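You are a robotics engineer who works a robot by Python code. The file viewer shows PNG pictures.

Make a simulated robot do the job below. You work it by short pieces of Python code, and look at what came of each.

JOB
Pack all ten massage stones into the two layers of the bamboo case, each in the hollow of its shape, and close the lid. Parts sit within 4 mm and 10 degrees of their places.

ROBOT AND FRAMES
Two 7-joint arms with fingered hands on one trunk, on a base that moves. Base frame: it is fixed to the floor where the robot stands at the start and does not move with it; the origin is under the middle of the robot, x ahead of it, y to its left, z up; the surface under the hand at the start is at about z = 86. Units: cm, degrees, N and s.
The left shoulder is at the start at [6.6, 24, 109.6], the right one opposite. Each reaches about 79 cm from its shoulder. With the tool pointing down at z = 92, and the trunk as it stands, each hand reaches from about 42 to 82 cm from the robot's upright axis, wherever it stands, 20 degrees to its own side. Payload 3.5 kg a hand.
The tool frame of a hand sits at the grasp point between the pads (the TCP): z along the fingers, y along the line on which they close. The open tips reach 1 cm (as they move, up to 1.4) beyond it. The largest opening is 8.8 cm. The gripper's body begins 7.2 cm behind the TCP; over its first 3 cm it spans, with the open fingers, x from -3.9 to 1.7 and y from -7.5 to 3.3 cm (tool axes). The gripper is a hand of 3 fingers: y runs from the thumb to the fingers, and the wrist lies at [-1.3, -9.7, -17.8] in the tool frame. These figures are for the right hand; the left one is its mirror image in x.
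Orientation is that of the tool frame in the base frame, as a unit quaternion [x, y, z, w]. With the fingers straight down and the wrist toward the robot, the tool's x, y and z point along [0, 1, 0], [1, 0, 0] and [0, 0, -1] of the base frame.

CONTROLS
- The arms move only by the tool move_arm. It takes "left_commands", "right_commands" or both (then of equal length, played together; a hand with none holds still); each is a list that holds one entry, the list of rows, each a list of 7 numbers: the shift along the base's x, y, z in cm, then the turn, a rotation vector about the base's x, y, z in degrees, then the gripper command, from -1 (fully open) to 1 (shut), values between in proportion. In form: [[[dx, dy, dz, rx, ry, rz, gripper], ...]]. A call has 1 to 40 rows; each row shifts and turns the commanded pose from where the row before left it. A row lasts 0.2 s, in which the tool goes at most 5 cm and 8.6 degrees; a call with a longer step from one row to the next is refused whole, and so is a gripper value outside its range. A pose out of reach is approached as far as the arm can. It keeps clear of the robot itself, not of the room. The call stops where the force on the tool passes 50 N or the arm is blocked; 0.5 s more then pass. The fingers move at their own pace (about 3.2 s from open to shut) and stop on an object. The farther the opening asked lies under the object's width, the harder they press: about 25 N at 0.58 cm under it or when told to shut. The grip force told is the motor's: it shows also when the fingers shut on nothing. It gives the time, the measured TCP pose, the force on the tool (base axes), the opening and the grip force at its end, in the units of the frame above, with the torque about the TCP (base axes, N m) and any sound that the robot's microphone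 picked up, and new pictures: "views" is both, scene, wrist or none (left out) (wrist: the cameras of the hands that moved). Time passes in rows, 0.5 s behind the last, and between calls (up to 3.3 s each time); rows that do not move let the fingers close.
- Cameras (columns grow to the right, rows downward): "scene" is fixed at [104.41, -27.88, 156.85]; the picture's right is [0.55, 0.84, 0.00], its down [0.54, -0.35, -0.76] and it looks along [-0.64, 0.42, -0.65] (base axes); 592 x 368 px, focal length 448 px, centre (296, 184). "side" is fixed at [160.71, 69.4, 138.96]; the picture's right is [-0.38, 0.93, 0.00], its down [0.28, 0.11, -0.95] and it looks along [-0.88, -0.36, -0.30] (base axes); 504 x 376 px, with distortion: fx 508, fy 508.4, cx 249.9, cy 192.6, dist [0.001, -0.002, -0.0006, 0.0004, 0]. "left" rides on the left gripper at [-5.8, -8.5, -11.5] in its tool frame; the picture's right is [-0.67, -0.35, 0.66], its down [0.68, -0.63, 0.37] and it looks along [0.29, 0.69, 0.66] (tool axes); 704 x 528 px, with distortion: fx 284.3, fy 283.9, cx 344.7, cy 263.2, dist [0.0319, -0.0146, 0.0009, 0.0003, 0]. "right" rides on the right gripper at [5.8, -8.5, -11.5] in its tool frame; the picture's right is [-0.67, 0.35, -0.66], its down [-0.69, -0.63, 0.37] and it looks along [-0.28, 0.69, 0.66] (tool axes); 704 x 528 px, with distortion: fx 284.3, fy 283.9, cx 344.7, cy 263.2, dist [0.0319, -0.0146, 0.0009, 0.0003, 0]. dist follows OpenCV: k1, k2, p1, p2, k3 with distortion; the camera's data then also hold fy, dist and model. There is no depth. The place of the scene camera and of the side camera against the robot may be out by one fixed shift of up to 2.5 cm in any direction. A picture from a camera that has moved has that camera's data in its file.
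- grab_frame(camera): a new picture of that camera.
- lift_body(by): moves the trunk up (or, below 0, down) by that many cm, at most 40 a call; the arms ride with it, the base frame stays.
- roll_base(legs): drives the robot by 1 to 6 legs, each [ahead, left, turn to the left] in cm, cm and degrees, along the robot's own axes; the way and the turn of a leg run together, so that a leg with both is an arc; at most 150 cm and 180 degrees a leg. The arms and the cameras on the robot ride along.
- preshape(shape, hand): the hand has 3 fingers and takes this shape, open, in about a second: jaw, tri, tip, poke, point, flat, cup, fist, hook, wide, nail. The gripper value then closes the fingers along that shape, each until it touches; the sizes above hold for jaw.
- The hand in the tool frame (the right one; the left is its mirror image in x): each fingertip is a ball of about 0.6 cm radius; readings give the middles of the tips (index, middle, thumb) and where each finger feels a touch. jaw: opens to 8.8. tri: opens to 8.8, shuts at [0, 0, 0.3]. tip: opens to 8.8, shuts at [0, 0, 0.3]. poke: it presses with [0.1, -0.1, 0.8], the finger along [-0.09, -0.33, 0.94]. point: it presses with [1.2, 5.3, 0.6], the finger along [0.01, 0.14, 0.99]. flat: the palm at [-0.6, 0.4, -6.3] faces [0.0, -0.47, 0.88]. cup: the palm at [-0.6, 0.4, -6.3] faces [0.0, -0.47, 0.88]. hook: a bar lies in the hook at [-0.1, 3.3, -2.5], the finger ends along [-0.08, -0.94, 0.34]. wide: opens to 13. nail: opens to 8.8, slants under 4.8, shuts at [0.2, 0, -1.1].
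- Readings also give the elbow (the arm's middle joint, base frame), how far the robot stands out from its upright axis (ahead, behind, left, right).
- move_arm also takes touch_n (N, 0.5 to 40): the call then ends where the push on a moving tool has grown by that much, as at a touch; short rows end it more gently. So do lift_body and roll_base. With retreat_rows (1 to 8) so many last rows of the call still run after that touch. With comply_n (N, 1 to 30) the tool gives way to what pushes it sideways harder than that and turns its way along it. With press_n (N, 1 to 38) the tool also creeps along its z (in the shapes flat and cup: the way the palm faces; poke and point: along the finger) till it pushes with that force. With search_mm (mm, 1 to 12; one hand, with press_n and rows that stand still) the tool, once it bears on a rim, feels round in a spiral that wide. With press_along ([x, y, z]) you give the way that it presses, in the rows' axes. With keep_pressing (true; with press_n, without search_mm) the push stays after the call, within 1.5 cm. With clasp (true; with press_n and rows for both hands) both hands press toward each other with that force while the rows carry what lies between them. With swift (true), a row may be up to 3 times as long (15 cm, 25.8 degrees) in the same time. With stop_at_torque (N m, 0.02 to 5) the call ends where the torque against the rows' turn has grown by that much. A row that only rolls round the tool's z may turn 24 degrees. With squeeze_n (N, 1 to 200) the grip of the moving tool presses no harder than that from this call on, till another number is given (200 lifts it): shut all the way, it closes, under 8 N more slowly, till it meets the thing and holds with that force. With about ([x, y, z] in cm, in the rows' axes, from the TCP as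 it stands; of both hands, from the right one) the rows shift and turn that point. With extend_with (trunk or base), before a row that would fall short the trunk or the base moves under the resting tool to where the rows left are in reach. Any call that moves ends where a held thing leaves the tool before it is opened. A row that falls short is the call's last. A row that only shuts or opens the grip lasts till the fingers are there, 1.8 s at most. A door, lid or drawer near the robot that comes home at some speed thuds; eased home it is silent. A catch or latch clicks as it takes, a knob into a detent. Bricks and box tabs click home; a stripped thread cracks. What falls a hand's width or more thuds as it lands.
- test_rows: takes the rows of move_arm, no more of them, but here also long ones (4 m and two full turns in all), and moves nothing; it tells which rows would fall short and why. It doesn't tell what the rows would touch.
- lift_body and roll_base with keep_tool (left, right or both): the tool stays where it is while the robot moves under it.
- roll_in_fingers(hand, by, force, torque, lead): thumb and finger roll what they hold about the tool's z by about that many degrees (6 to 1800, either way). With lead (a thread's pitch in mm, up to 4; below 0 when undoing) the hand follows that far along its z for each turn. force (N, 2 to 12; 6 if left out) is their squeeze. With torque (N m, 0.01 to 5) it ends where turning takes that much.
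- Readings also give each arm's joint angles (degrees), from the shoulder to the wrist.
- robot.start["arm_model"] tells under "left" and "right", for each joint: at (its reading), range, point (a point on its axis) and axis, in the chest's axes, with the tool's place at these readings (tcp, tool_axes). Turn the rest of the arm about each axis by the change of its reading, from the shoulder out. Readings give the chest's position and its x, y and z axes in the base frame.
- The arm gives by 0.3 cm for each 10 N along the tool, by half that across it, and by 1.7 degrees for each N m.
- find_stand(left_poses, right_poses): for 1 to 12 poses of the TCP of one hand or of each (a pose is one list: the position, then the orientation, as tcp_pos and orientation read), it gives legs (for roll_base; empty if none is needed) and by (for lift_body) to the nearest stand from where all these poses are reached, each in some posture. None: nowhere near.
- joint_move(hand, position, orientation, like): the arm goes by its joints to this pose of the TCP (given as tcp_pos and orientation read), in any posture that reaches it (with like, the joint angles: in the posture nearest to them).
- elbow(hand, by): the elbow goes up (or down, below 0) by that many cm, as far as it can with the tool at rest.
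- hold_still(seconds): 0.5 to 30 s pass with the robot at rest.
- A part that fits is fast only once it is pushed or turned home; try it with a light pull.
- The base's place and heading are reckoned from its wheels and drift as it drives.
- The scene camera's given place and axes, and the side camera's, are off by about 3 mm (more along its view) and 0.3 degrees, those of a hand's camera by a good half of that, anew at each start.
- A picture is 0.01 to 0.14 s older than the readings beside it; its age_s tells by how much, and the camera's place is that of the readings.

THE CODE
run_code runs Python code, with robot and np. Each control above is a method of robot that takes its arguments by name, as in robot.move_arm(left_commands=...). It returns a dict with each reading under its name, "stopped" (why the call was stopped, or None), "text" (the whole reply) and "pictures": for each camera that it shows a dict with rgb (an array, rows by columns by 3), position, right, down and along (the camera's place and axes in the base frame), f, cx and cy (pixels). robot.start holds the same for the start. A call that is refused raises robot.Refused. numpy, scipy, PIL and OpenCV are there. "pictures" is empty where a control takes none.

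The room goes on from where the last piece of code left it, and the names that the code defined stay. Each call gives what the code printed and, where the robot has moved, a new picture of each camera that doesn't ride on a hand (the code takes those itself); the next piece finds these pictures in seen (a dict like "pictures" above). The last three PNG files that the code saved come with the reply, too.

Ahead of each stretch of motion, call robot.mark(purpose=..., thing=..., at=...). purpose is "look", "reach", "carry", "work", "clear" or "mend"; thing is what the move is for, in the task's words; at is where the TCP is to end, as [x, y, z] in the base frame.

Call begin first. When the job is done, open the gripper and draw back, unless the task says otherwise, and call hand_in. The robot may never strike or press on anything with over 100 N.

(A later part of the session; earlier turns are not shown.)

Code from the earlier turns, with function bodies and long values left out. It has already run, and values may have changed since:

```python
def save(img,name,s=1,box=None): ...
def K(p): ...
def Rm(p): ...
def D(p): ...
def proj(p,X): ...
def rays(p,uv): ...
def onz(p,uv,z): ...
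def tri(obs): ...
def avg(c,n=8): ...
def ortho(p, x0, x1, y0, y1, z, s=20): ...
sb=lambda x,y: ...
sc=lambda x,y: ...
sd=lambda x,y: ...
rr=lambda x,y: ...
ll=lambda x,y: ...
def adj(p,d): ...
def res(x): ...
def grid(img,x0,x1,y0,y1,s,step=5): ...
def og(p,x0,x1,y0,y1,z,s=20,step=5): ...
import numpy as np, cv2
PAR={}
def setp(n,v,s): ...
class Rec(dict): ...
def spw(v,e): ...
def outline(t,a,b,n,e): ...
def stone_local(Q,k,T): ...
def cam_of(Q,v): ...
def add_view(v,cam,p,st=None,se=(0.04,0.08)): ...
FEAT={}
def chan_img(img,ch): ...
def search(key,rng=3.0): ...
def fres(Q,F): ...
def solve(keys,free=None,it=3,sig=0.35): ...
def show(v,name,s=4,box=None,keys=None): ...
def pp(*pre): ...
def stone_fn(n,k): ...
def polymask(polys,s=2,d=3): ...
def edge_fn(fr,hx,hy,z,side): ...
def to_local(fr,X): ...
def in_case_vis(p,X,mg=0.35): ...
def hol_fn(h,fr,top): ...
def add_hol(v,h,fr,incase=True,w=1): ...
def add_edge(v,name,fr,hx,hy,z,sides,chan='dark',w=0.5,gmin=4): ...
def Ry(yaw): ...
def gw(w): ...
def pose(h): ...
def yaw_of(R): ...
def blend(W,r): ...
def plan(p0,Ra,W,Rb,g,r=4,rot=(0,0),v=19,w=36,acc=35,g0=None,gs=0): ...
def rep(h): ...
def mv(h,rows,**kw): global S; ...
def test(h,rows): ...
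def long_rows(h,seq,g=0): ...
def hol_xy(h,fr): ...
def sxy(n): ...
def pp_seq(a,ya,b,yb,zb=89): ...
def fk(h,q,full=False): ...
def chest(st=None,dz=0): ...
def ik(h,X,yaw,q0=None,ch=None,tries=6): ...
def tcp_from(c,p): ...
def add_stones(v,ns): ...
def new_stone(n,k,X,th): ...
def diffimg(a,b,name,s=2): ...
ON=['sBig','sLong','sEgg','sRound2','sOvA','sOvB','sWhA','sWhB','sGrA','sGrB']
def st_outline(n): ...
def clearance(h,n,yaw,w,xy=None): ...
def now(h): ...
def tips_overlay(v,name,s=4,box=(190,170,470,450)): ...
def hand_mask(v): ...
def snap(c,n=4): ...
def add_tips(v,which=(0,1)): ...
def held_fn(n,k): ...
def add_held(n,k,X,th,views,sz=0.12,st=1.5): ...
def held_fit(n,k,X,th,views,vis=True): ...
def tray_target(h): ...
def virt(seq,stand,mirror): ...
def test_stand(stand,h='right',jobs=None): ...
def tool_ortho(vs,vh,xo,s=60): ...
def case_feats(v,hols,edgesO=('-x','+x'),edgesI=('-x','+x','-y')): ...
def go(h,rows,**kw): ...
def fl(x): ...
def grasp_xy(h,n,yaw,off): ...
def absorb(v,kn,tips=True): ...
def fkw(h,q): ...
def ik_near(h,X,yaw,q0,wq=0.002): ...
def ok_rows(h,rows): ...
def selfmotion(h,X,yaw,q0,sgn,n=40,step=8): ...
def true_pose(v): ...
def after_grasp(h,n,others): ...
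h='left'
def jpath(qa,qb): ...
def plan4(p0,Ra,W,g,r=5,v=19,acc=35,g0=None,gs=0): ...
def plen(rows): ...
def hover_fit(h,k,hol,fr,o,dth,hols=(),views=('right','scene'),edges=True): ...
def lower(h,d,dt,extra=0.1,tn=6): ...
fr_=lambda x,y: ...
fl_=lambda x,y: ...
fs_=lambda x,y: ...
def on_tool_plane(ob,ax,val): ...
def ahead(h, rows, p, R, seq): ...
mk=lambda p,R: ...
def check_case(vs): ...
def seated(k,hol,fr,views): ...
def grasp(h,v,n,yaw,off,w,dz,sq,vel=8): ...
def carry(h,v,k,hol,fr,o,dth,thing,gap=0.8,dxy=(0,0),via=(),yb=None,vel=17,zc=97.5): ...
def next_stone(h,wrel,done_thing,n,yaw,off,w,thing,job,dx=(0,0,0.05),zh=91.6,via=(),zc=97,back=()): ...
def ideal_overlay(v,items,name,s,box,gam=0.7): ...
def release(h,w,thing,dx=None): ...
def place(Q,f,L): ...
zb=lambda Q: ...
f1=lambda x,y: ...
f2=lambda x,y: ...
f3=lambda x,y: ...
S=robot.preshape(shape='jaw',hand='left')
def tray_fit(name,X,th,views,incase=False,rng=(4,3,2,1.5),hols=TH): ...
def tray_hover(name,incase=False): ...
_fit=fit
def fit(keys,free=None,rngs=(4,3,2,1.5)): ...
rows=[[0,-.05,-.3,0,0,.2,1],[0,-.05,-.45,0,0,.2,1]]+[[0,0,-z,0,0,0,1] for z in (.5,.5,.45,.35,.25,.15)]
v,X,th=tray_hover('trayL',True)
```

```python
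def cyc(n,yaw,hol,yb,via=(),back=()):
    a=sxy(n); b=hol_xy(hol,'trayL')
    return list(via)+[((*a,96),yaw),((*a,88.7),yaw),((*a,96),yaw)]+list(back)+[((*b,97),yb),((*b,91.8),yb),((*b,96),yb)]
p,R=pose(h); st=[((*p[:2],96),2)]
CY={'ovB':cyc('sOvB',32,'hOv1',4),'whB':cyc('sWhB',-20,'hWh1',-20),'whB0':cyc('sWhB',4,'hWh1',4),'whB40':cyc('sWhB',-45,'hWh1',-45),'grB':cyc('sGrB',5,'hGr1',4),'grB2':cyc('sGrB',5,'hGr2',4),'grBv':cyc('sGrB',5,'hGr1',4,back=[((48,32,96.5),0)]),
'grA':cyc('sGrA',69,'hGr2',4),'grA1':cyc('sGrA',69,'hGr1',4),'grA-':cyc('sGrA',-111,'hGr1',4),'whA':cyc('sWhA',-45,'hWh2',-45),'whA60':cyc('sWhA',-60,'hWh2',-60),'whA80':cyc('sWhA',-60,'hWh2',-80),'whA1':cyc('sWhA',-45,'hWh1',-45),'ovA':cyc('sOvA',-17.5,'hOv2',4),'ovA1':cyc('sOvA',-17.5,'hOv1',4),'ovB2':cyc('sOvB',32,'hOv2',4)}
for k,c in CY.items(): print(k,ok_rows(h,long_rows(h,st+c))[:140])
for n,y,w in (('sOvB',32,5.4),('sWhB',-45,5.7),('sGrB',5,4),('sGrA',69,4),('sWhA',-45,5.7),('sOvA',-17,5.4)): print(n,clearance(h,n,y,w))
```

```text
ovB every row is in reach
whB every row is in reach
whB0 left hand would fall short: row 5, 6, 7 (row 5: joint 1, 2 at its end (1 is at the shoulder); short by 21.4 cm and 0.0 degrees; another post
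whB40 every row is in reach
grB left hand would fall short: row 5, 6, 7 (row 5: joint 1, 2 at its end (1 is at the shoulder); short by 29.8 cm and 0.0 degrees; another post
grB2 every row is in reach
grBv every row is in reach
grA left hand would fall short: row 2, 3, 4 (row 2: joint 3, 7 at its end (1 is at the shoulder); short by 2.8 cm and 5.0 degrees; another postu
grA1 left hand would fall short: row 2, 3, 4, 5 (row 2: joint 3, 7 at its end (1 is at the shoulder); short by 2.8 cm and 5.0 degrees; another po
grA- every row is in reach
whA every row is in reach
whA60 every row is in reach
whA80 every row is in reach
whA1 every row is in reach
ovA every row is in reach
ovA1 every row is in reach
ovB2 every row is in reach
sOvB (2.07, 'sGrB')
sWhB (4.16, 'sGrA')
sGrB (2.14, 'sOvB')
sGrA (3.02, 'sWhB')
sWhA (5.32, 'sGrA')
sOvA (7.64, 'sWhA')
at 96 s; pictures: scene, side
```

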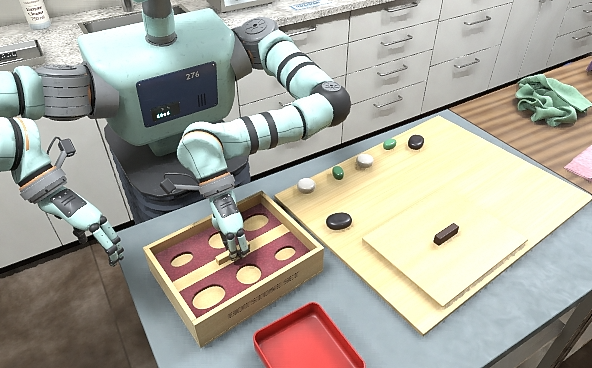

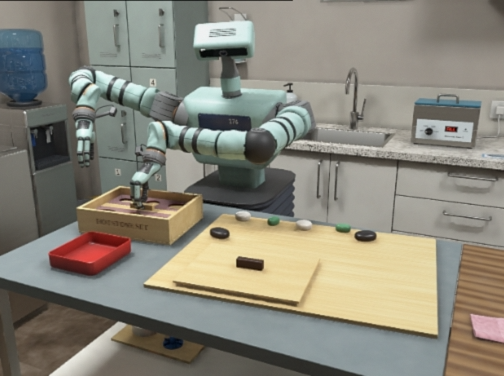

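```python
yaw=PAR['sOvB.th']-90; JO=(0.1,-0.06)
v,vr,vs=next_stone(h,2.6,'upper tray of the bamboo case','sOvB',yaw,JO,5.4,'small black oval massage stone',(sxy('sOvB'),yaw,hol_xy('hOv1','trayL'),4,91.9),zh=91.2)
X,th=tray_fit('tray1',X,th,[vr,vs],True)
def local_check(v,n,others=()):
    kn=add_stones(v,[n]+list(others)); r=fit(kn,lambda q:q.startswith(v+'.'),(5,3,2)); pp(v)
    info=[(k[1],round(FEAT[k]['med'],2),len(FEAT[k]['m'][0])) for k in kn if FEAT[k]['m'] is not None]; print(info,true_pose(v)[0],yaw_of(true_pose(v)[1]))
    show(v,'a.png',1.5); return info[0][0]==n and info[0][1]<0.45 and info[0][2]>25
print(local_check(v,'sOvB',['sGrB']))
```

```text
left t=96.9 pos [50.81 -7.7  91.94] ypr [ 1.88 -2.09 -0.85] F [-1.0, -0.3, -0.1] T [-0.05, 0.02, 0.01] w 2.58 grip 0.1 stop None
   tips [[-0.48, 1.88, 0.39], [0.83, 1.92, 0.24], [0.09, -2.01, 0.16]] q [95.1, 22.5, -71.0, 98.1, 85.2, -116.6, 133.1] {'left_mean force': [0.3, -0.41, 0.7], 'right_mean force': [0.03, -0.04, 0.0], "left joints allow a turn about the tool's z of": [170.0, -40.0]}
left t=102.2 pos [39.82 51.27 91.05] ypr [32.1  -0.32 -0.35] F [0.0, -0.2, 0.4] T [-0.03, 0.01, 0.0] w 5.31 grip 0.1 stop None
   tips [[-0.54, 3.15, 0.38], [0.88, 3.14, 0.44], [0.03, -3.44, 0.21]] q [57.9, 125.2, -72.5, 125.4, 71.9, -45.3, 89.4] {"left joints allow a turn about the tool's z of": [10.0, -60.0]}
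case shift {'case.x': np.float64(0.01), 'case.y': np.float64(-0.01), 'case.th': np.float64(-0.04)}
tray med 0.10
tray1 x=50.74(0.00) y=-7.57(0.01) foam=90.83(0.01) th=3.82(0.02) sx=0.15(0.03) sy=0.09(0.03)
left81 e0=0.07(0.01) e1=0.01(0.01) e2=-0.02(0.01) e3=0.01(0.07) e4=-0.02(0.08) e5=-0.06(0.06)
[('sOvB', 0.2, 86), ('sGrB', 0.2, 142)] [39.92 51.19 91.21] [32.   -0.44 -0.3 ]
True
at 102 s; pictures: scene, side, b.png, a.png
```

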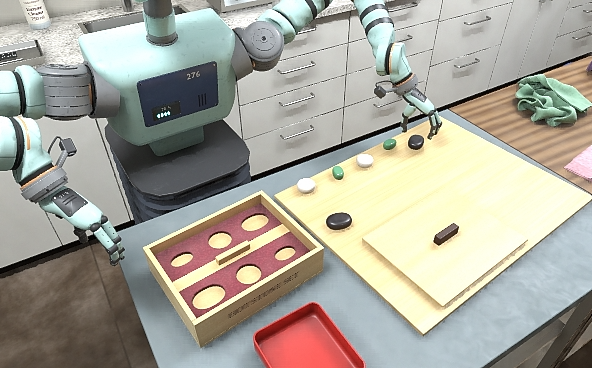

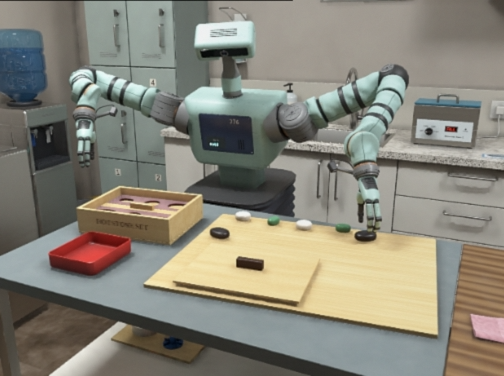

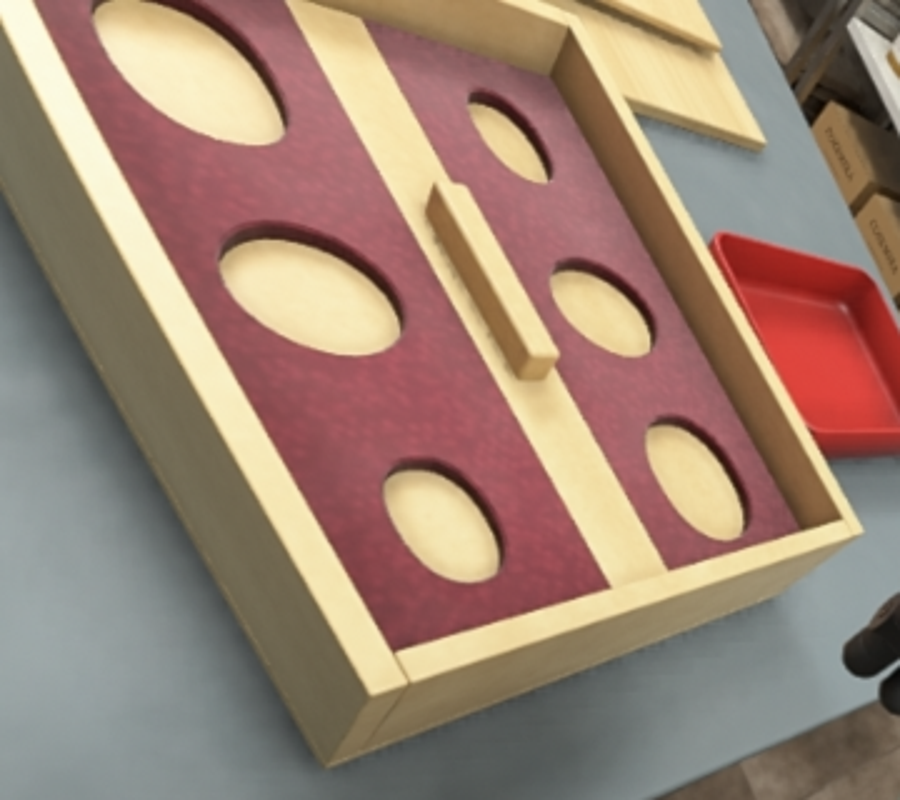

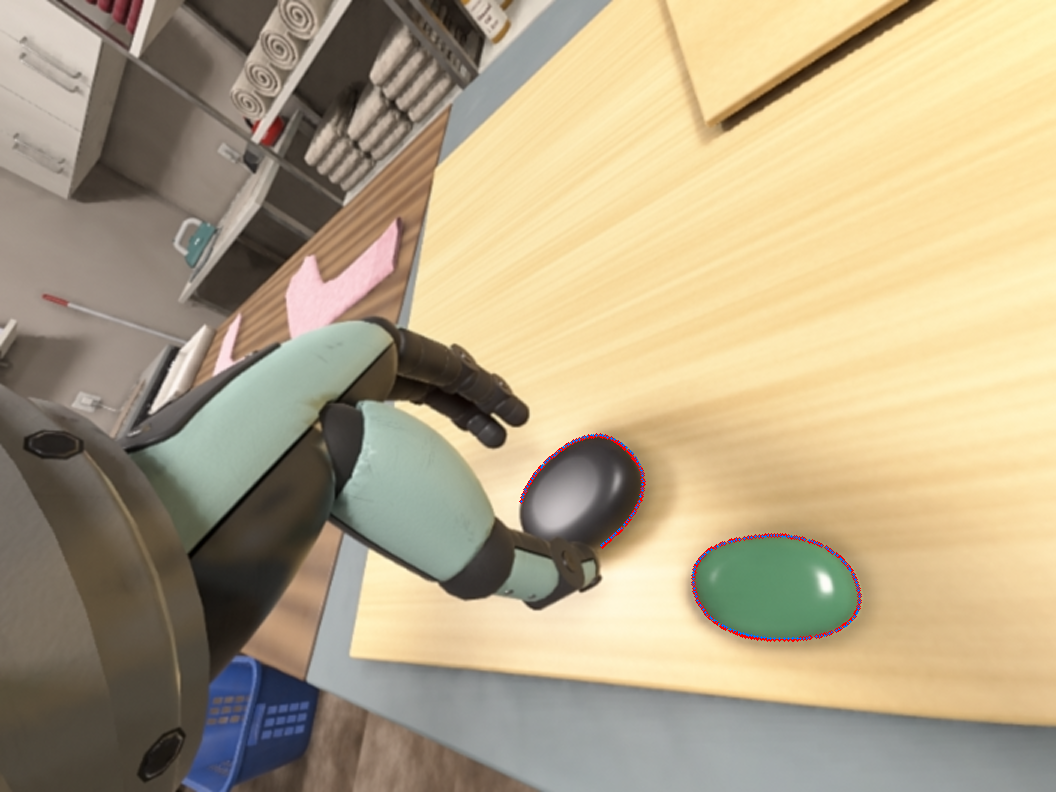

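```python
def carry2(h,v,k,hol,o,dth,thing,yb=None,dxy=(0,0.1)):
    p,R=true_pose(v); y0=yaw_of(R)[0]; y1=yb if yb is not None else 4; b=hol_xy(hol,'tray1'); m=(p[:2]+b)/2
    for via in ([],[(m[0]+4,m[1]+4,96.5,(y0+y1)/2)],[(48,m[1]+10,96.5,(y0+y1)/2)],[(51,m[1]+14,96.5,(y0+y1)/2-8)]):
        try: carry(h,v,k,hol,'tray1',o,dth,thing,gap=0.7,dxy=dxy,via=via,yb=yb,vel=19,zc=97); print('via',via); return
        except AssertionError as e: print(str(e)[:120])
    raise RuntimeError('no way')
def held_ok(h,wmin): 
    assert S[h+'_finger_force']>6 and S[h+'_gripper_width']>wmin,'grip'
grasp(h,v,'sOvB',yaw,JO,5.2,1.58,10); held_ok(h,3.0)
v,o,dth=after_grasp(h,'sOvB',['sGrB']); assert np.linalg.norm(o[:2])<0.5 and abs(dth-90)<8
carry2(h,v,'oval','hOv1',o,dth,'small black oval massage stone',dxy=(0.2,0.1))
v,d,dt=hover_fit(h,'oval','hOv1','tray1',o,dth,['hWh1','hWh2','hOv2','hGr1'])
```

```text
target [40.04 51.21] 88.6779474271011 32.13530618371048 5
left t=104.9 pos [39.9  51.27 88.65] ypr [32.51  0.56 -0.18] F [-0.6, -0.4, -1.3] T [0.02, -0.01, -0.01] w 3.38 grip 10.1 stop None
   tips [[-0.52, 2.16, 0.27], [0.91, 2.23, 0.29], [0.04, -2.54, 0.22]] q [56.3, 122.0, -74.2, 124.3, 66.9, -45.0, 93.5] {'left_touch': [[-0.53, 1.89, 0.27], [0.87, 1.74, 0.34], [0.0, -2.09, 0.14]], "left joints allow a turn about the tool's z of": [20.0, -60.0]}
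left84 e0=0.10(0.01) e1=-0.00(0.01) e2=-0.05(0.02) e3=0.02(0.08) e4=-0.01(0.08) e5=0.02(0.08)
held med 0.1044190924340184 [('left84', 53), ('scene85', 24)]
Gleft84 x=39.80(0.02) y=51.24(0.02) z=88.09(0.03) th=123.50(1.54) p=-0.42(0.76) r=-1.32(1.04)
tcp [39.96 51.28 88.69] [32.55  0.53  0.05] in hand [ 0.06 -0.15  0.61] 90.94594039677543
left t=109.7 pos [45.32  0.13 92.93] ypr [ 3.   -0.08 -0.08] F [0.4, 0.1, -0.5] T [-0.04, -0.01, -0.01] w 3.3 grip 9.5 stop None
   tips [[-0.52, 2.16, 0.27], [0.92, 2.04, 0.28], [0.01, -2.68, 0.26]] q [94.3, 36.5, -71.4, 120.3, 96.6, -124.9, 146.4] {'left_touch': [[-0.47, 1.79, 0.29], [0.83, 1.82, 0.36], [0.02, -2.23, 0.3]], "left joints allow a turn about the tool's z of": [160.0, -20.0]}
via []
med 0.11 left86 e0=0.07(0.00) e1=0.01(0.00) e2=0.04(0.01) e3=0.10(0.03) e4=-0.01(0.03) e5=-0.02(0.02)
med 0.10 right87 e0=-0.09(0.01) e1=0.00(0.01) e2=0.06(0.02) e3=0.07(0.04) e4=-0.03(0.04) e5=0.05(0.03)
held med 0.1985608649652795 [('left86', 53), ('right87', 51), ('scene88', 30)]
Hleft86 x=45.05(0.02) y=0.13(0.01) z=92.48(0.02) th=95.70(1.01) p=-0.48(0.63) r=0.95(0.76)
tcp [45.3   0.11 93.01] [ 3.01 -0.07  0.07] pred [45.15  0.16 92.4 ] seen [45.05  0.13 92.48] target [44.87  0.28 91.2 ] delta [-0.18  0.15 -1.28] dth -1.89 (pred -0.14)
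at 110 s; pictures: scene, side, a.png, b.png, c.png
```

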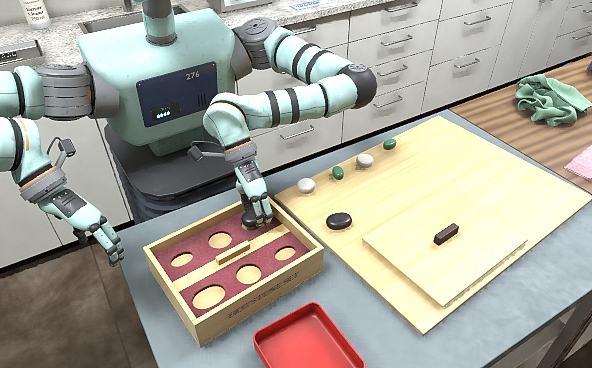

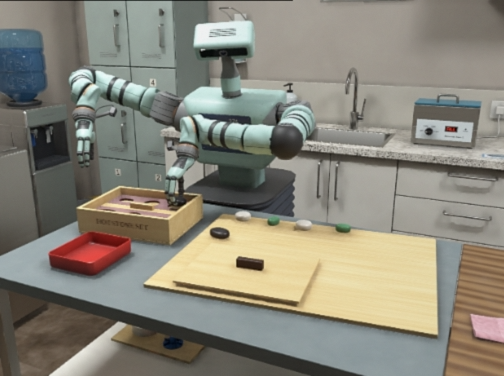

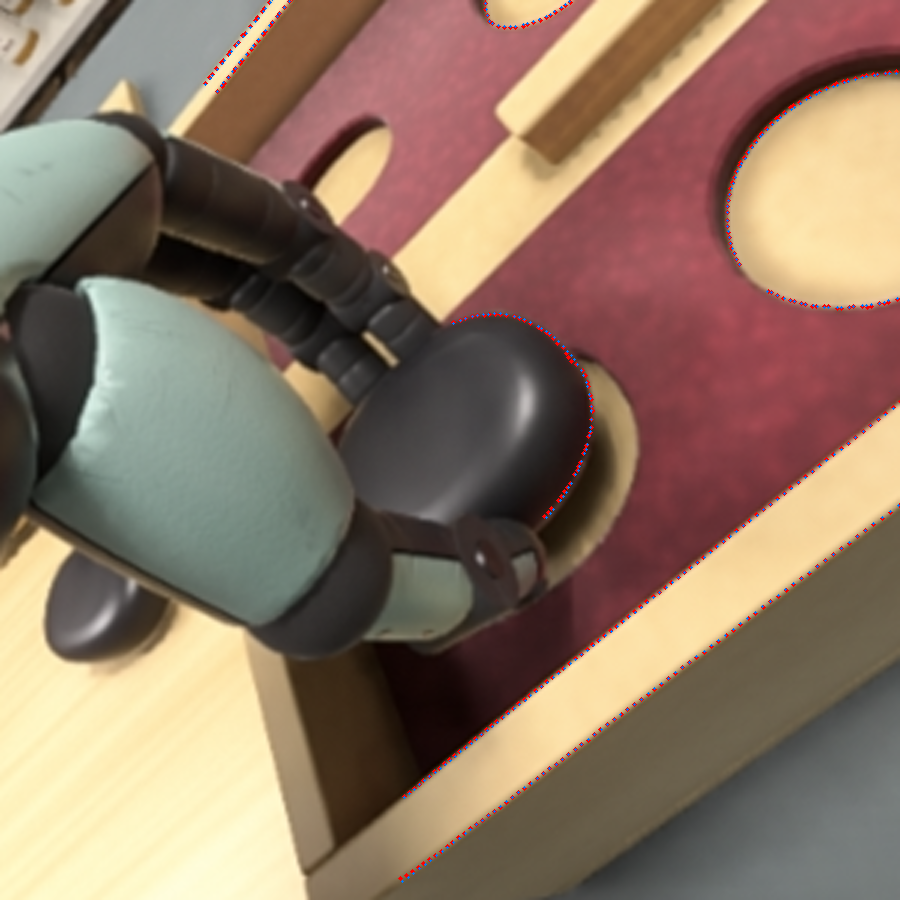

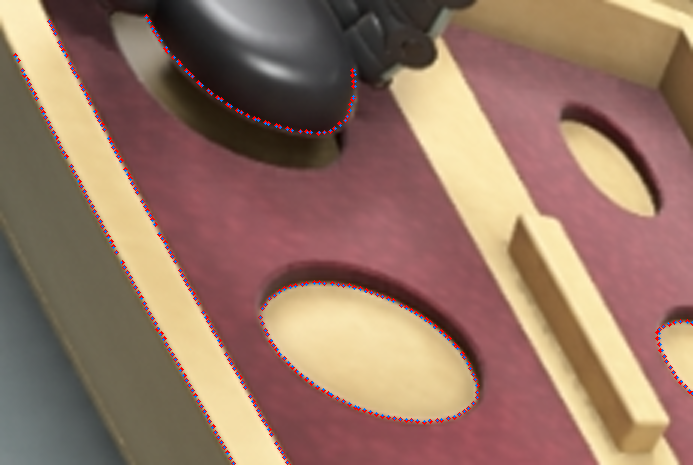

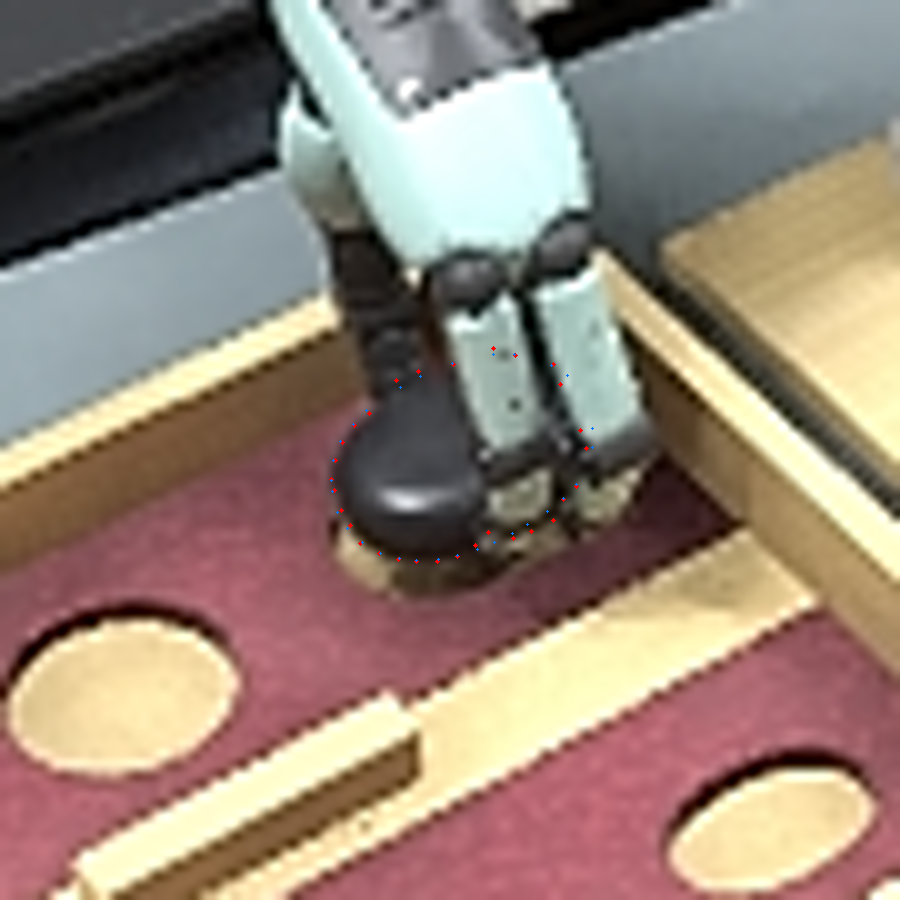

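```python
def lower2(h,v,d,dt,gx=0.7,gy=0.6):
    p,R=true_pose(v); dz=max(d[2]-0.1,PAR['tray1.foam']+0.98-p[2])
    lower(h,np.array([d[0]*gx,d[1]*gy,dz]),dt if abs(dt)>0.7 else 0,extra=0,tn=4)
lower2(h,v,d,-1.3)
v,d,dt=hover_fit(h,'oval','hOv1','tray1',o,dth+1,['hWh1','hWh2','hOv2','hGr1'])
```

```text
left t=111.0 pos [45.14  0.28 91.91] ypr [ 1.54 -0.08  0.08] F [-0.8, 0.3, 1.9] T [0.01, 0.01, 0.05] w 3.31 grip 10.1 stop None
   tips [[-0.52, 2.09, 0.34], [0.92, 2.04, 0.28], [0.01, -2.68, 0.26]] q [92.2, 36.5, -71.5, 120.7, 93.7, -123.8, 144.1] {'left_touch': [[-0.47, 1.84, 0.26], [0.79, 1.79, 0.3], [-0.03, -2.21, 0.32]], "left joints allow a turn about the tool's z of": [170.0, -20.0]}
med 0.20 left89 e0=0.03(0.01) e1=-0.03(0.00) e2=-0.09(0.01) e3=0.04(0.03) e4=0.06(0.03) e5=0.04(0.02)
med 0.10 right90 e0=-0.08(0.01) e1=0.00(0.01) e2=0.05(0.02) e3=0.06(0.04) e4=-0.02(0.04) e5=0.05(0.03)
held med 0.2215530101180283 [('left89', 46), ('right90', 39), ('scene91', 25)]
Hleft89 x=44.99(0.01) y=0.23(0.01) z=91.33(0.02) th=94.35(0.91) p=-3.66(0.65) r=2.70(0.70)
tcp [45.2   0.21 91.93] [ 1.48 -0.08  0.26] pred [45.06  0.27 91.32] seen [44.99  0.23 91.33] target [44.87  0.28 91.2 ] delta [-0.12  0.05 -0.13] dth -0.53 (pred 0.40)
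at 111 s; pictures: scene, side, a.png, b.png, c.png
```

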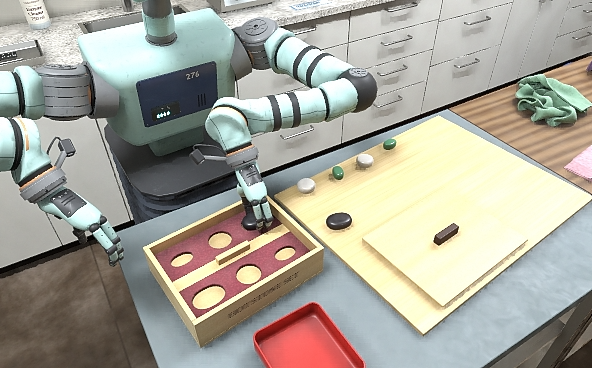

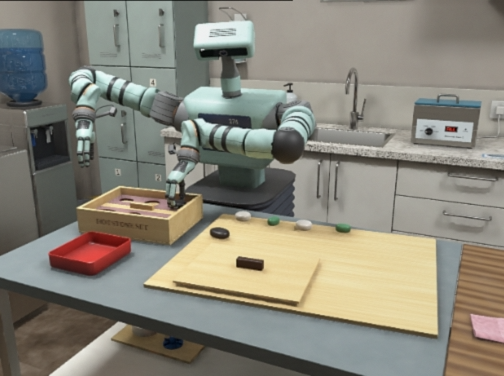

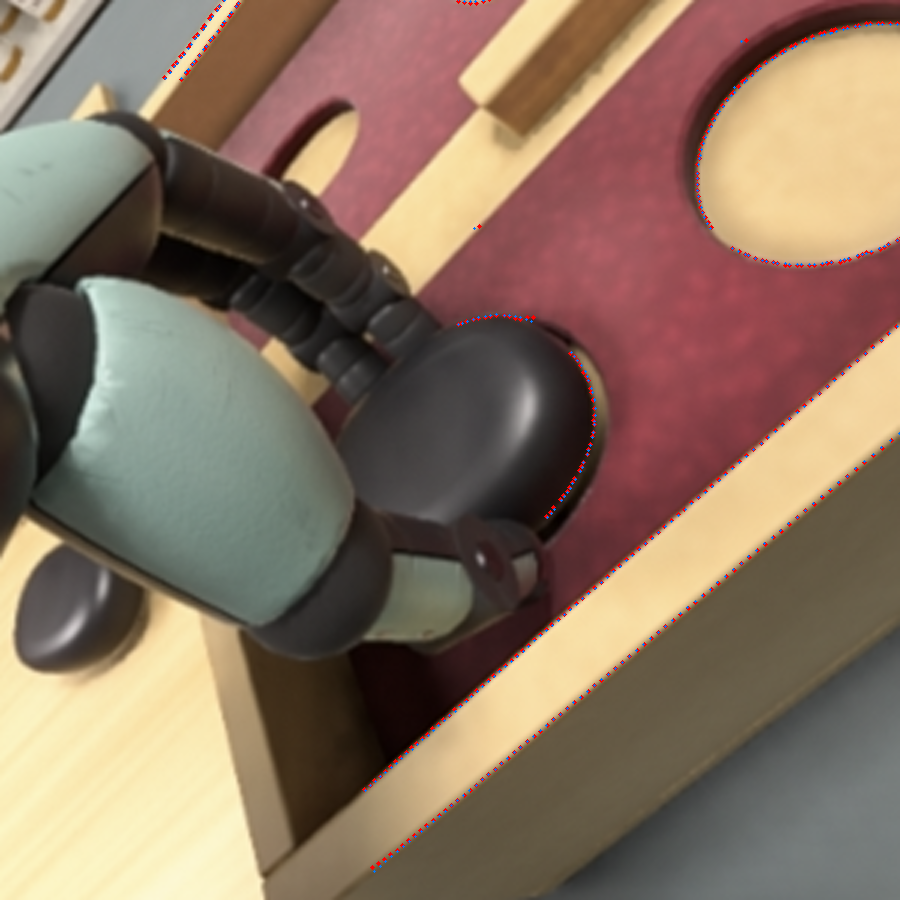

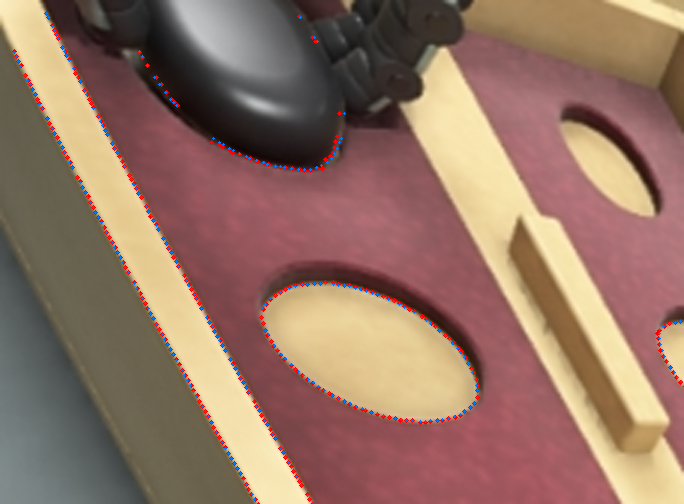

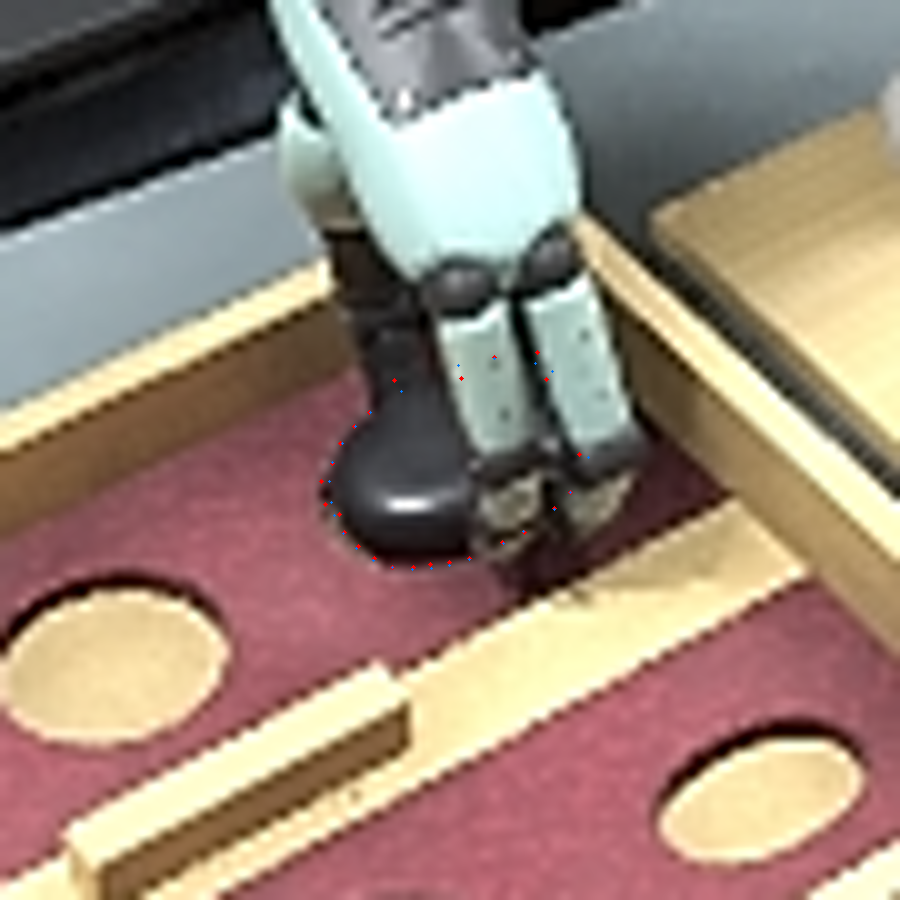

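```python
yaw=-45
v,vr,vs=next_stone(h,4.5,'small black oval massage stone','sWhB',yaw,(0.15,-0.1),5.7,'white round massage stone',(sxy('sWhB'),yaw,hol_xy('hWh1','tray1'),-45,91.9),zh=91.2,zc=96.5); ON.remove('sOvB')
seated('oval','hOv1','tray1',[vr,vs])
print(local_check(v,'sWhB',['sGrA','sOvA','sWhA']))
```

```text
left t=112.5 pos [45.16  0.29 91.9 ] ypr [ 1.54 -0.08  0.08] F [-1.6, 0.3, 1.4] T [-0.04, 0.05, -0.02] w 4.4 grip 0.0 stop None
   tips [[-0.51, 2.67, 0.33], [0.92, 2.79, 0.23], [-0.05, -2.94, 0.31]] q [92.2, 36.5, -71.5, 120.8, 93.7, -123.8, 144.1] {'left_mean force': [-0.36, -0.01, 1.47], 'left_touch': [[-0.79, 2.87, 0.97], None, [-0.35, -3.2, 1.03]], 'right_mean force': [0.13, 0.22, -0.13], "left joints allow a turn about the tool's z of": [170.0, -20.0]}
left t=116.4 pos [38.81 34.68 90.92] ypr [-44.46   0.04  -0.11] F [0.3, 0.3, -0.7] T [0.0, 0.01, 0.02] w 5.67 grip 0.0 stop None
   tips [[-0.45, 3.47, 0.31], [0.89, 3.44, 0.34], [0.02, -3.4, 0.29]] q [39.8, 120.6, -49.5, 128.7, 136.9, -29.4, -30.9] {"left joints allow a turn about the tool's z of": [70.0, -10.0]}
case shift {'case.x': np.float64(0.01), 'case.y': np.float64(-0.01), 'case.th': np.float64(-0.04)}
hOv1 off [ 0.23 -0.06  0.04] yaw -1.4 p -1.9 r 0.5 sd [0.03 0.04 0.02 1.39 3.01]
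left92 e0=-0.02(0.01) e1=0.01(0.01) e2=0.04(0.02) e3=-0.05(0.05) e4=-0.02(0.05) e5=0.01(0.04)
[('sWhB', 0.15, 52), ('sGrA', 0.2, 76), ('sOvA', 0.1, 60), ('sWhA', 0.11, 59)] [38.86 34.58 91.09] [-44.65  -0.06  -0.16]
True
at 116 s; pictures: scene, side, b.png, a.png
```

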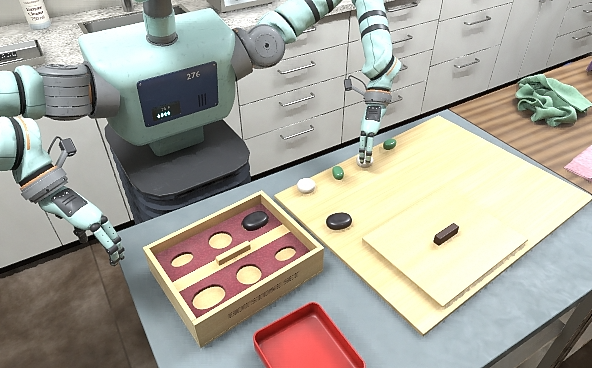

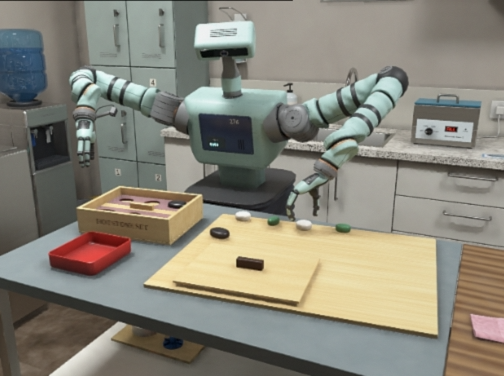

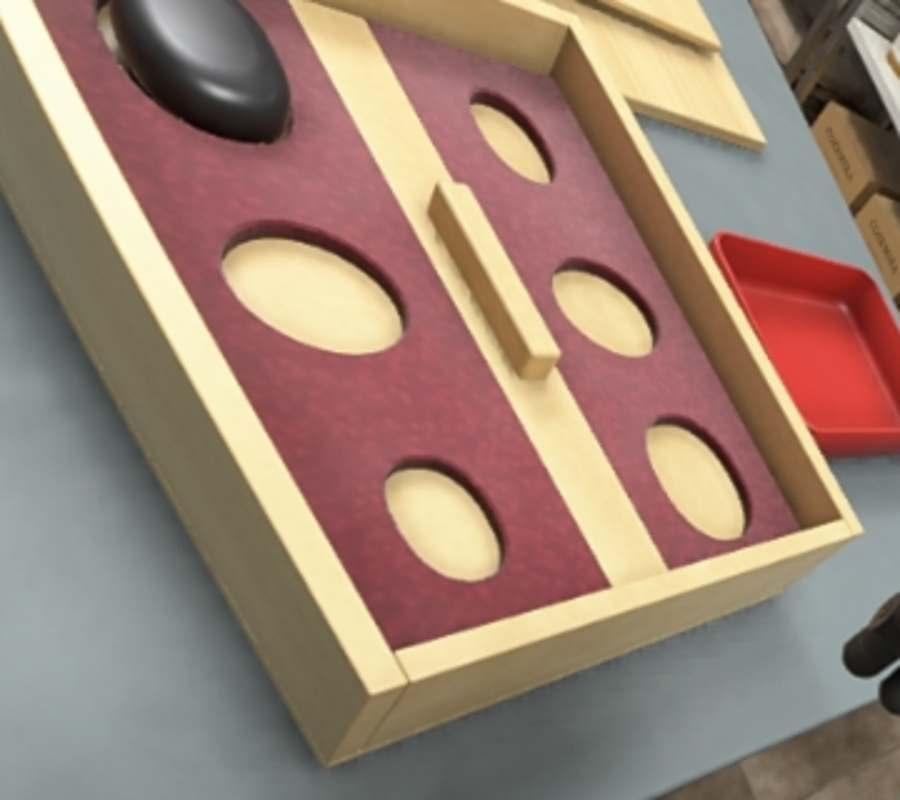

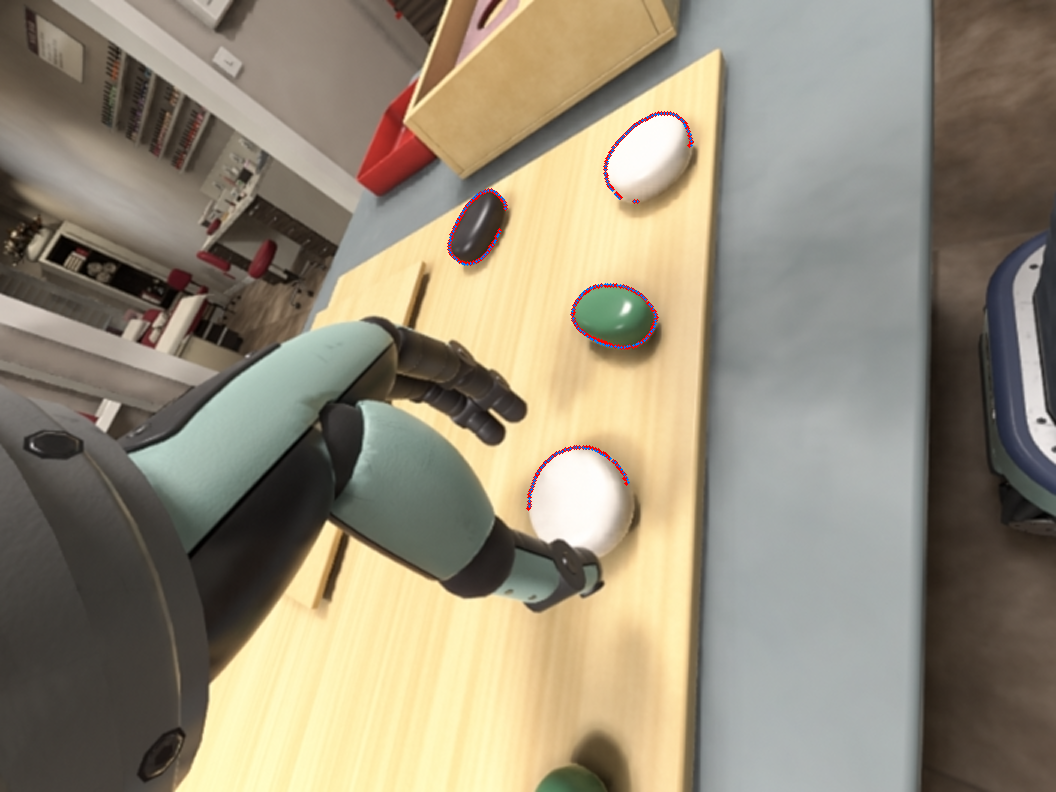

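```python
EMPTY=['hWh1','hGr1','hGr2','hWh2','hOv2']
def retray(vr,vs):
    tray_fit('tray1',[PAR['tray1.'+q] for q in('x','y','foam')],PAR['tray1.th'],[vr,vs],True,(2,1.5),EMPTY) if len(EMPTY)>2 else None
retray(vr,vs); seated('oval','hOv1','tray1',[vr,vs])
grasp(h,v,'sWhB',yaw,(0.15,-0.1),5.5,1.6,10); held_ok(h,3.2)
v,o,dth=after_grasp(h,'sWhB',['sGrA','sOvA','sWhA']); assert np.linalg.norm(o[:2])<0.5
carry2(h,v,'white','hWh1',o,dth,'white round massage stone',yb=-45)
v,d,dt=hover_fit(h,'white','hWh1','tray1',o,dth,['hWh2','hOv2','hGr1','hGr2'])
```

```text
tray med 0.11
tray1 x=50.82(0.00) y=-7.56(0.01) foam=90.83(0.01) th=3.60(0.03) sx=0.15(0.04) sy=0.09(0.03)
hOv1 off [ 0.12 -0.09  0.04] yaw -1.1 p -1.9 r 0.6 sd [0.03 0.04 0.02 1.38 3.06]
target [38.74 34.62] 88.6979474271011 -45 5
left t=119.2 pos [38.69 34.57 88.56] ypr [-44.97   0.13  -0.32] F [-0.5, 0.1, -0.1] T [0.01, -0.01, 0.02] w 3.62 grip 8.0 stop None
   tips [[-0.49, 2.24, 0.32], [0.9, 2.34, 0.33], [-0.01, -2.71, 0.32]] q [37.3, 117.6, -50.4, 128.3, 131.7, -26.5, -30.6] {'left_touch': [[-0.37, 1.89, 0.28], [0.77, 1.85, 0.27], [0.06, -2.3, 0.31]], "left joints allow a turn about the tool's z of": [90.0, 0.0]}
left95 e0=-0.08(0.02) e1=0.03(0.02) e2=-0.04(0.02) e3=0.03(0.06) e4=-0.02(0.05) e5=-0.00(0.04)
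held med 0.20132026923243573 [('left95', 25), ('scene96', 19)]
Gleft95 x=38.85(0.03) y=34.77(0.01) z=88.13(0.03) th=0.00(0.00) p=0.12(1.31) r=1.13(1.24)
tcp [38.75 34.55 88.67] [-45.11   0.08  -0.15] in hand [ 0.22 -0.09  0.54] 45.10519605227115
left t=123.8 pos [45.2  -7.95 92.91] ypr [-45.23  -0.04   0.11] F [-0.2, 0.5, -0.2] T [0.0, 0.01, 0.02] w 3.47 grip 9.9 stop None
   tips [[-0.49, 2.24, 0.32], [1.04, 2.26, 0.27], [-0.01, -2.71, 0.32]] q [85.4, 30.9, -60.9, 111.4, 81.6, -92.5, 77.6] {'left_touch': [[-0.32, 1.86, 0.23], [0.82, 1.9, 0.28], [0.0, -2.41, 0.24]], "left joints allow a turn about the tool's z of": [120.0, -80.0]}
via []
med 0.11 left97 e0=-0.07(0.01) e1=0.02(0.01) e2=-0.01(0.01) e3=0.10(0.03) e4=0.01(0.04) e5=-0.08(0.03)
med 0.10 right98 e0=0.06(0.01) e1=-0.02(0.01) e2=-0.01(0.02) e3=-0.08(0.04) e4=-0.06(0.05) e5=0.02(0.03)
held med 0.11045503928243142 [('left97', 22), ('right98', 35), ('scene99', 21)]
Hleft97 x=45.25(0.01) y=-7.65(0.01) z=92.57(0.02) th=-0.27(0.00) p=-0.38(0.51) r=-0.20(0.83)
tcp [45.23 -7.93 93.02] [-45.37  -0.1    0.23] pred [45.33 -7.71 92.48] seen [45.25 -7.65 92.57] target [45.49 -7.88 91.22] delta [ 0.24 -0.24 -1.36] dth 0.00 (pred -86.13)
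at 124 s; pictures: scene, side, a.png, b.png, c.png
```

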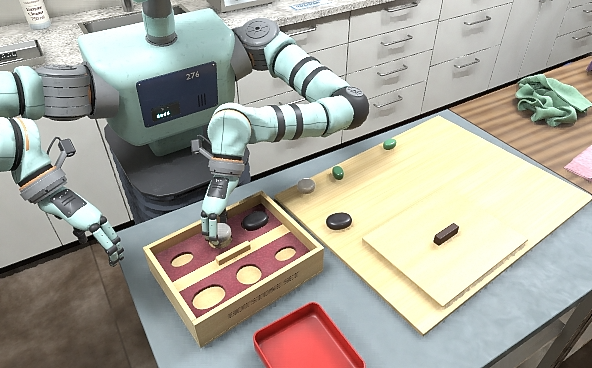

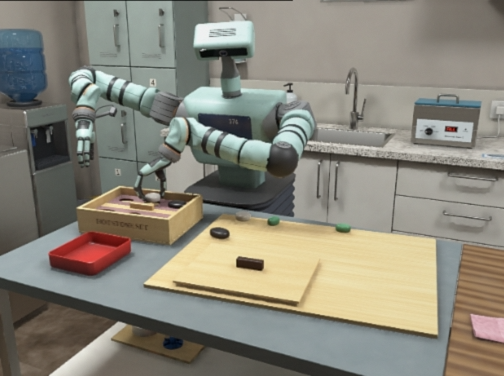

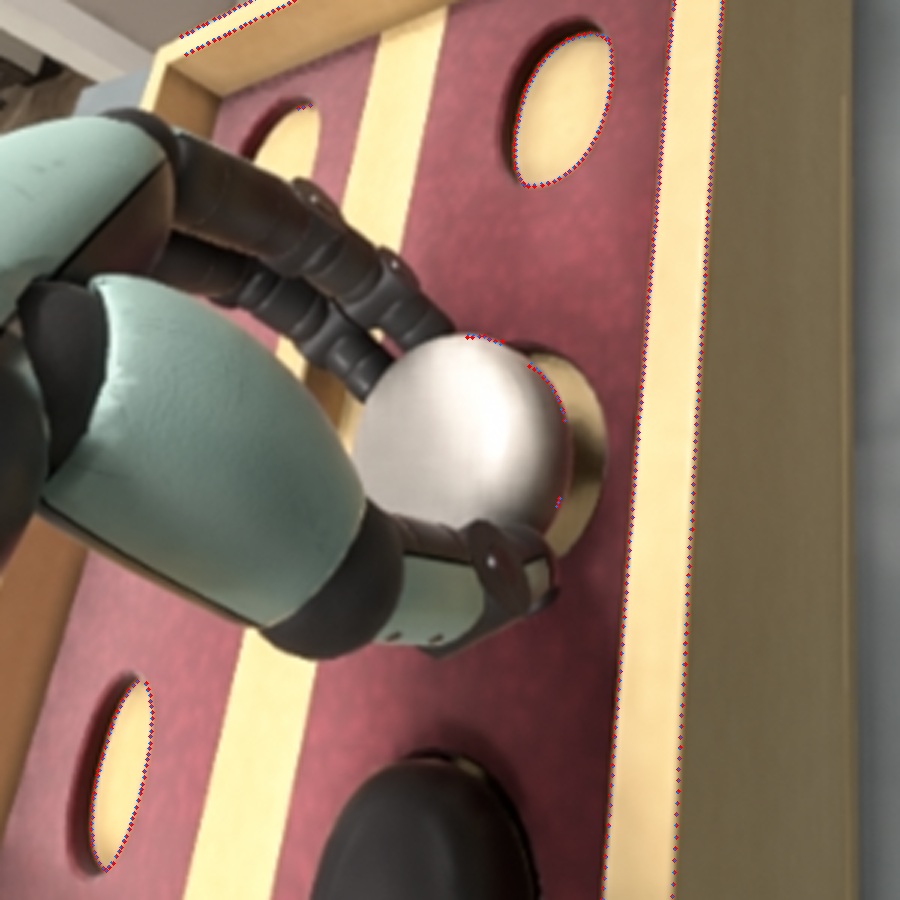

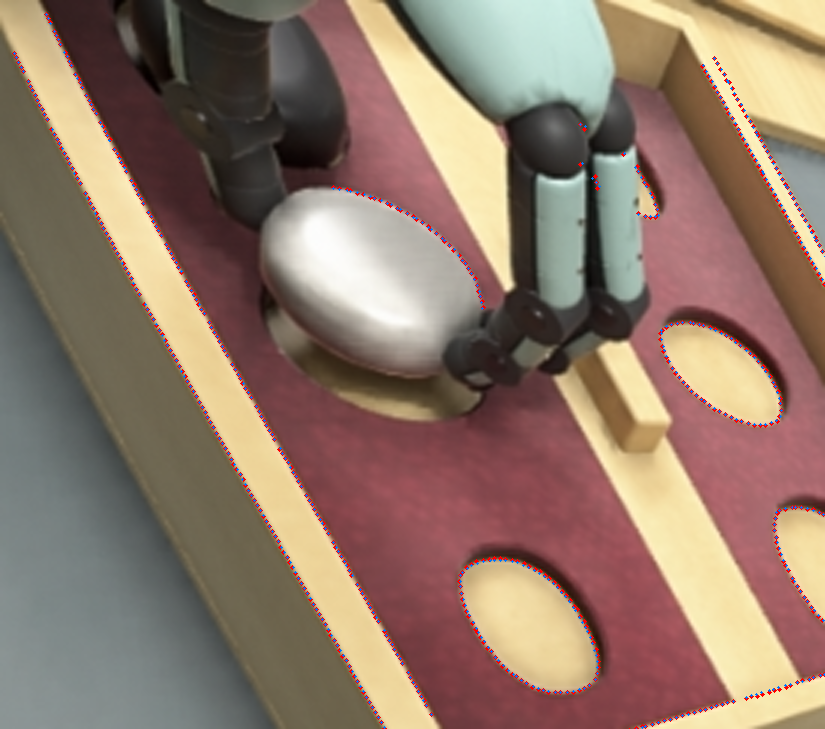

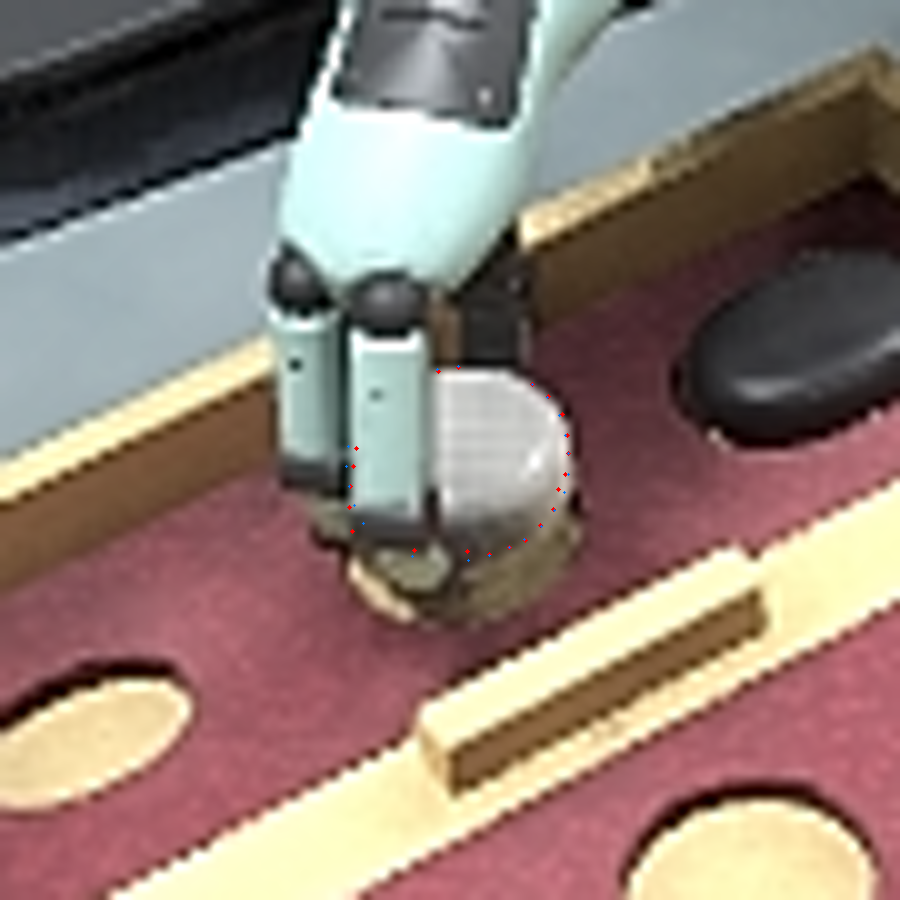

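```python
def lower2(h,v,d,dt,gx=0.85,gy=0.8):
    p,R=true_pose(v); dz=max(d[2]-0.1,PAR['tray1.foam']+1.04-p[2])
    lower(h,np.array([d[0]*gx,d[1]*gy,dz]),dt if abs(dt)>0.7 else 0,extra=0,tn=4)
lower2(h,v,d,0)
v,d,dt=hover_fit(h,'white','hWh1','tray1',o,dth,['hWh2','hOv2','hGr1','hGr2'])
```

```text
left t=125.3 pos [45.47 -7.98 91.94] ypr [-45.23  -0.04   0.11] F [-0.3, -1.0, -1.3] T [-0.01, 0.01, 0.0] w 3.47 grip 10.0 stop None
   tips [[-0.49, 2.24, 0.32], [1.04, 2.26, 0.27], [-0.01, -2.71, 0.32]] q [84.3, 30.3, -61.5, 110.5, 79.8, -91.4, 76.6] {'left_touch': [[-0.17, 1.91, 0.27], [0.78, 1.88, 0.29], [-0.04, -2.28, 0.3]], "left joints allow a turn about the tool's z of": [130.0, -80.0]}
med 0.11 left100 e0=-0.08(0.01) e1=-0.07(0.01) e2=-0.11(0.01) e3=-0.01(0.03) e4=0.13(0.03) e5=0.01(0.03)
med 0.10 right101 e0=0.07(0.01) e1=-0.02(0.01) e2=-0.01(0.02) e3=-0.07(0.04) e4=-0.05(0.05) e5=0.03(0.03)
held med 0.12448359621070018 [('left100', 9), ('right101', 39), ('scene102', 18)]
Hleft100 x=45.55(0.01) y=-7.75(0.01) z=91.47(0.02) th=-0.30(0.00) p=-0.83(0.92) r=1.71(0.99)
tcp [45.51 -8.05 91.99] [-45.4   -0.13   0.17] pred [45.61 -7.83 91.45] seen [45.55 -7.75 91.47] target [45.49 -7.88 91.22] delta [-0.06 -0.13 -0.26] dth 0.00 (pred -86.10)
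at 125 s; pictures: scene, side, a.png, b.png, c.png
```

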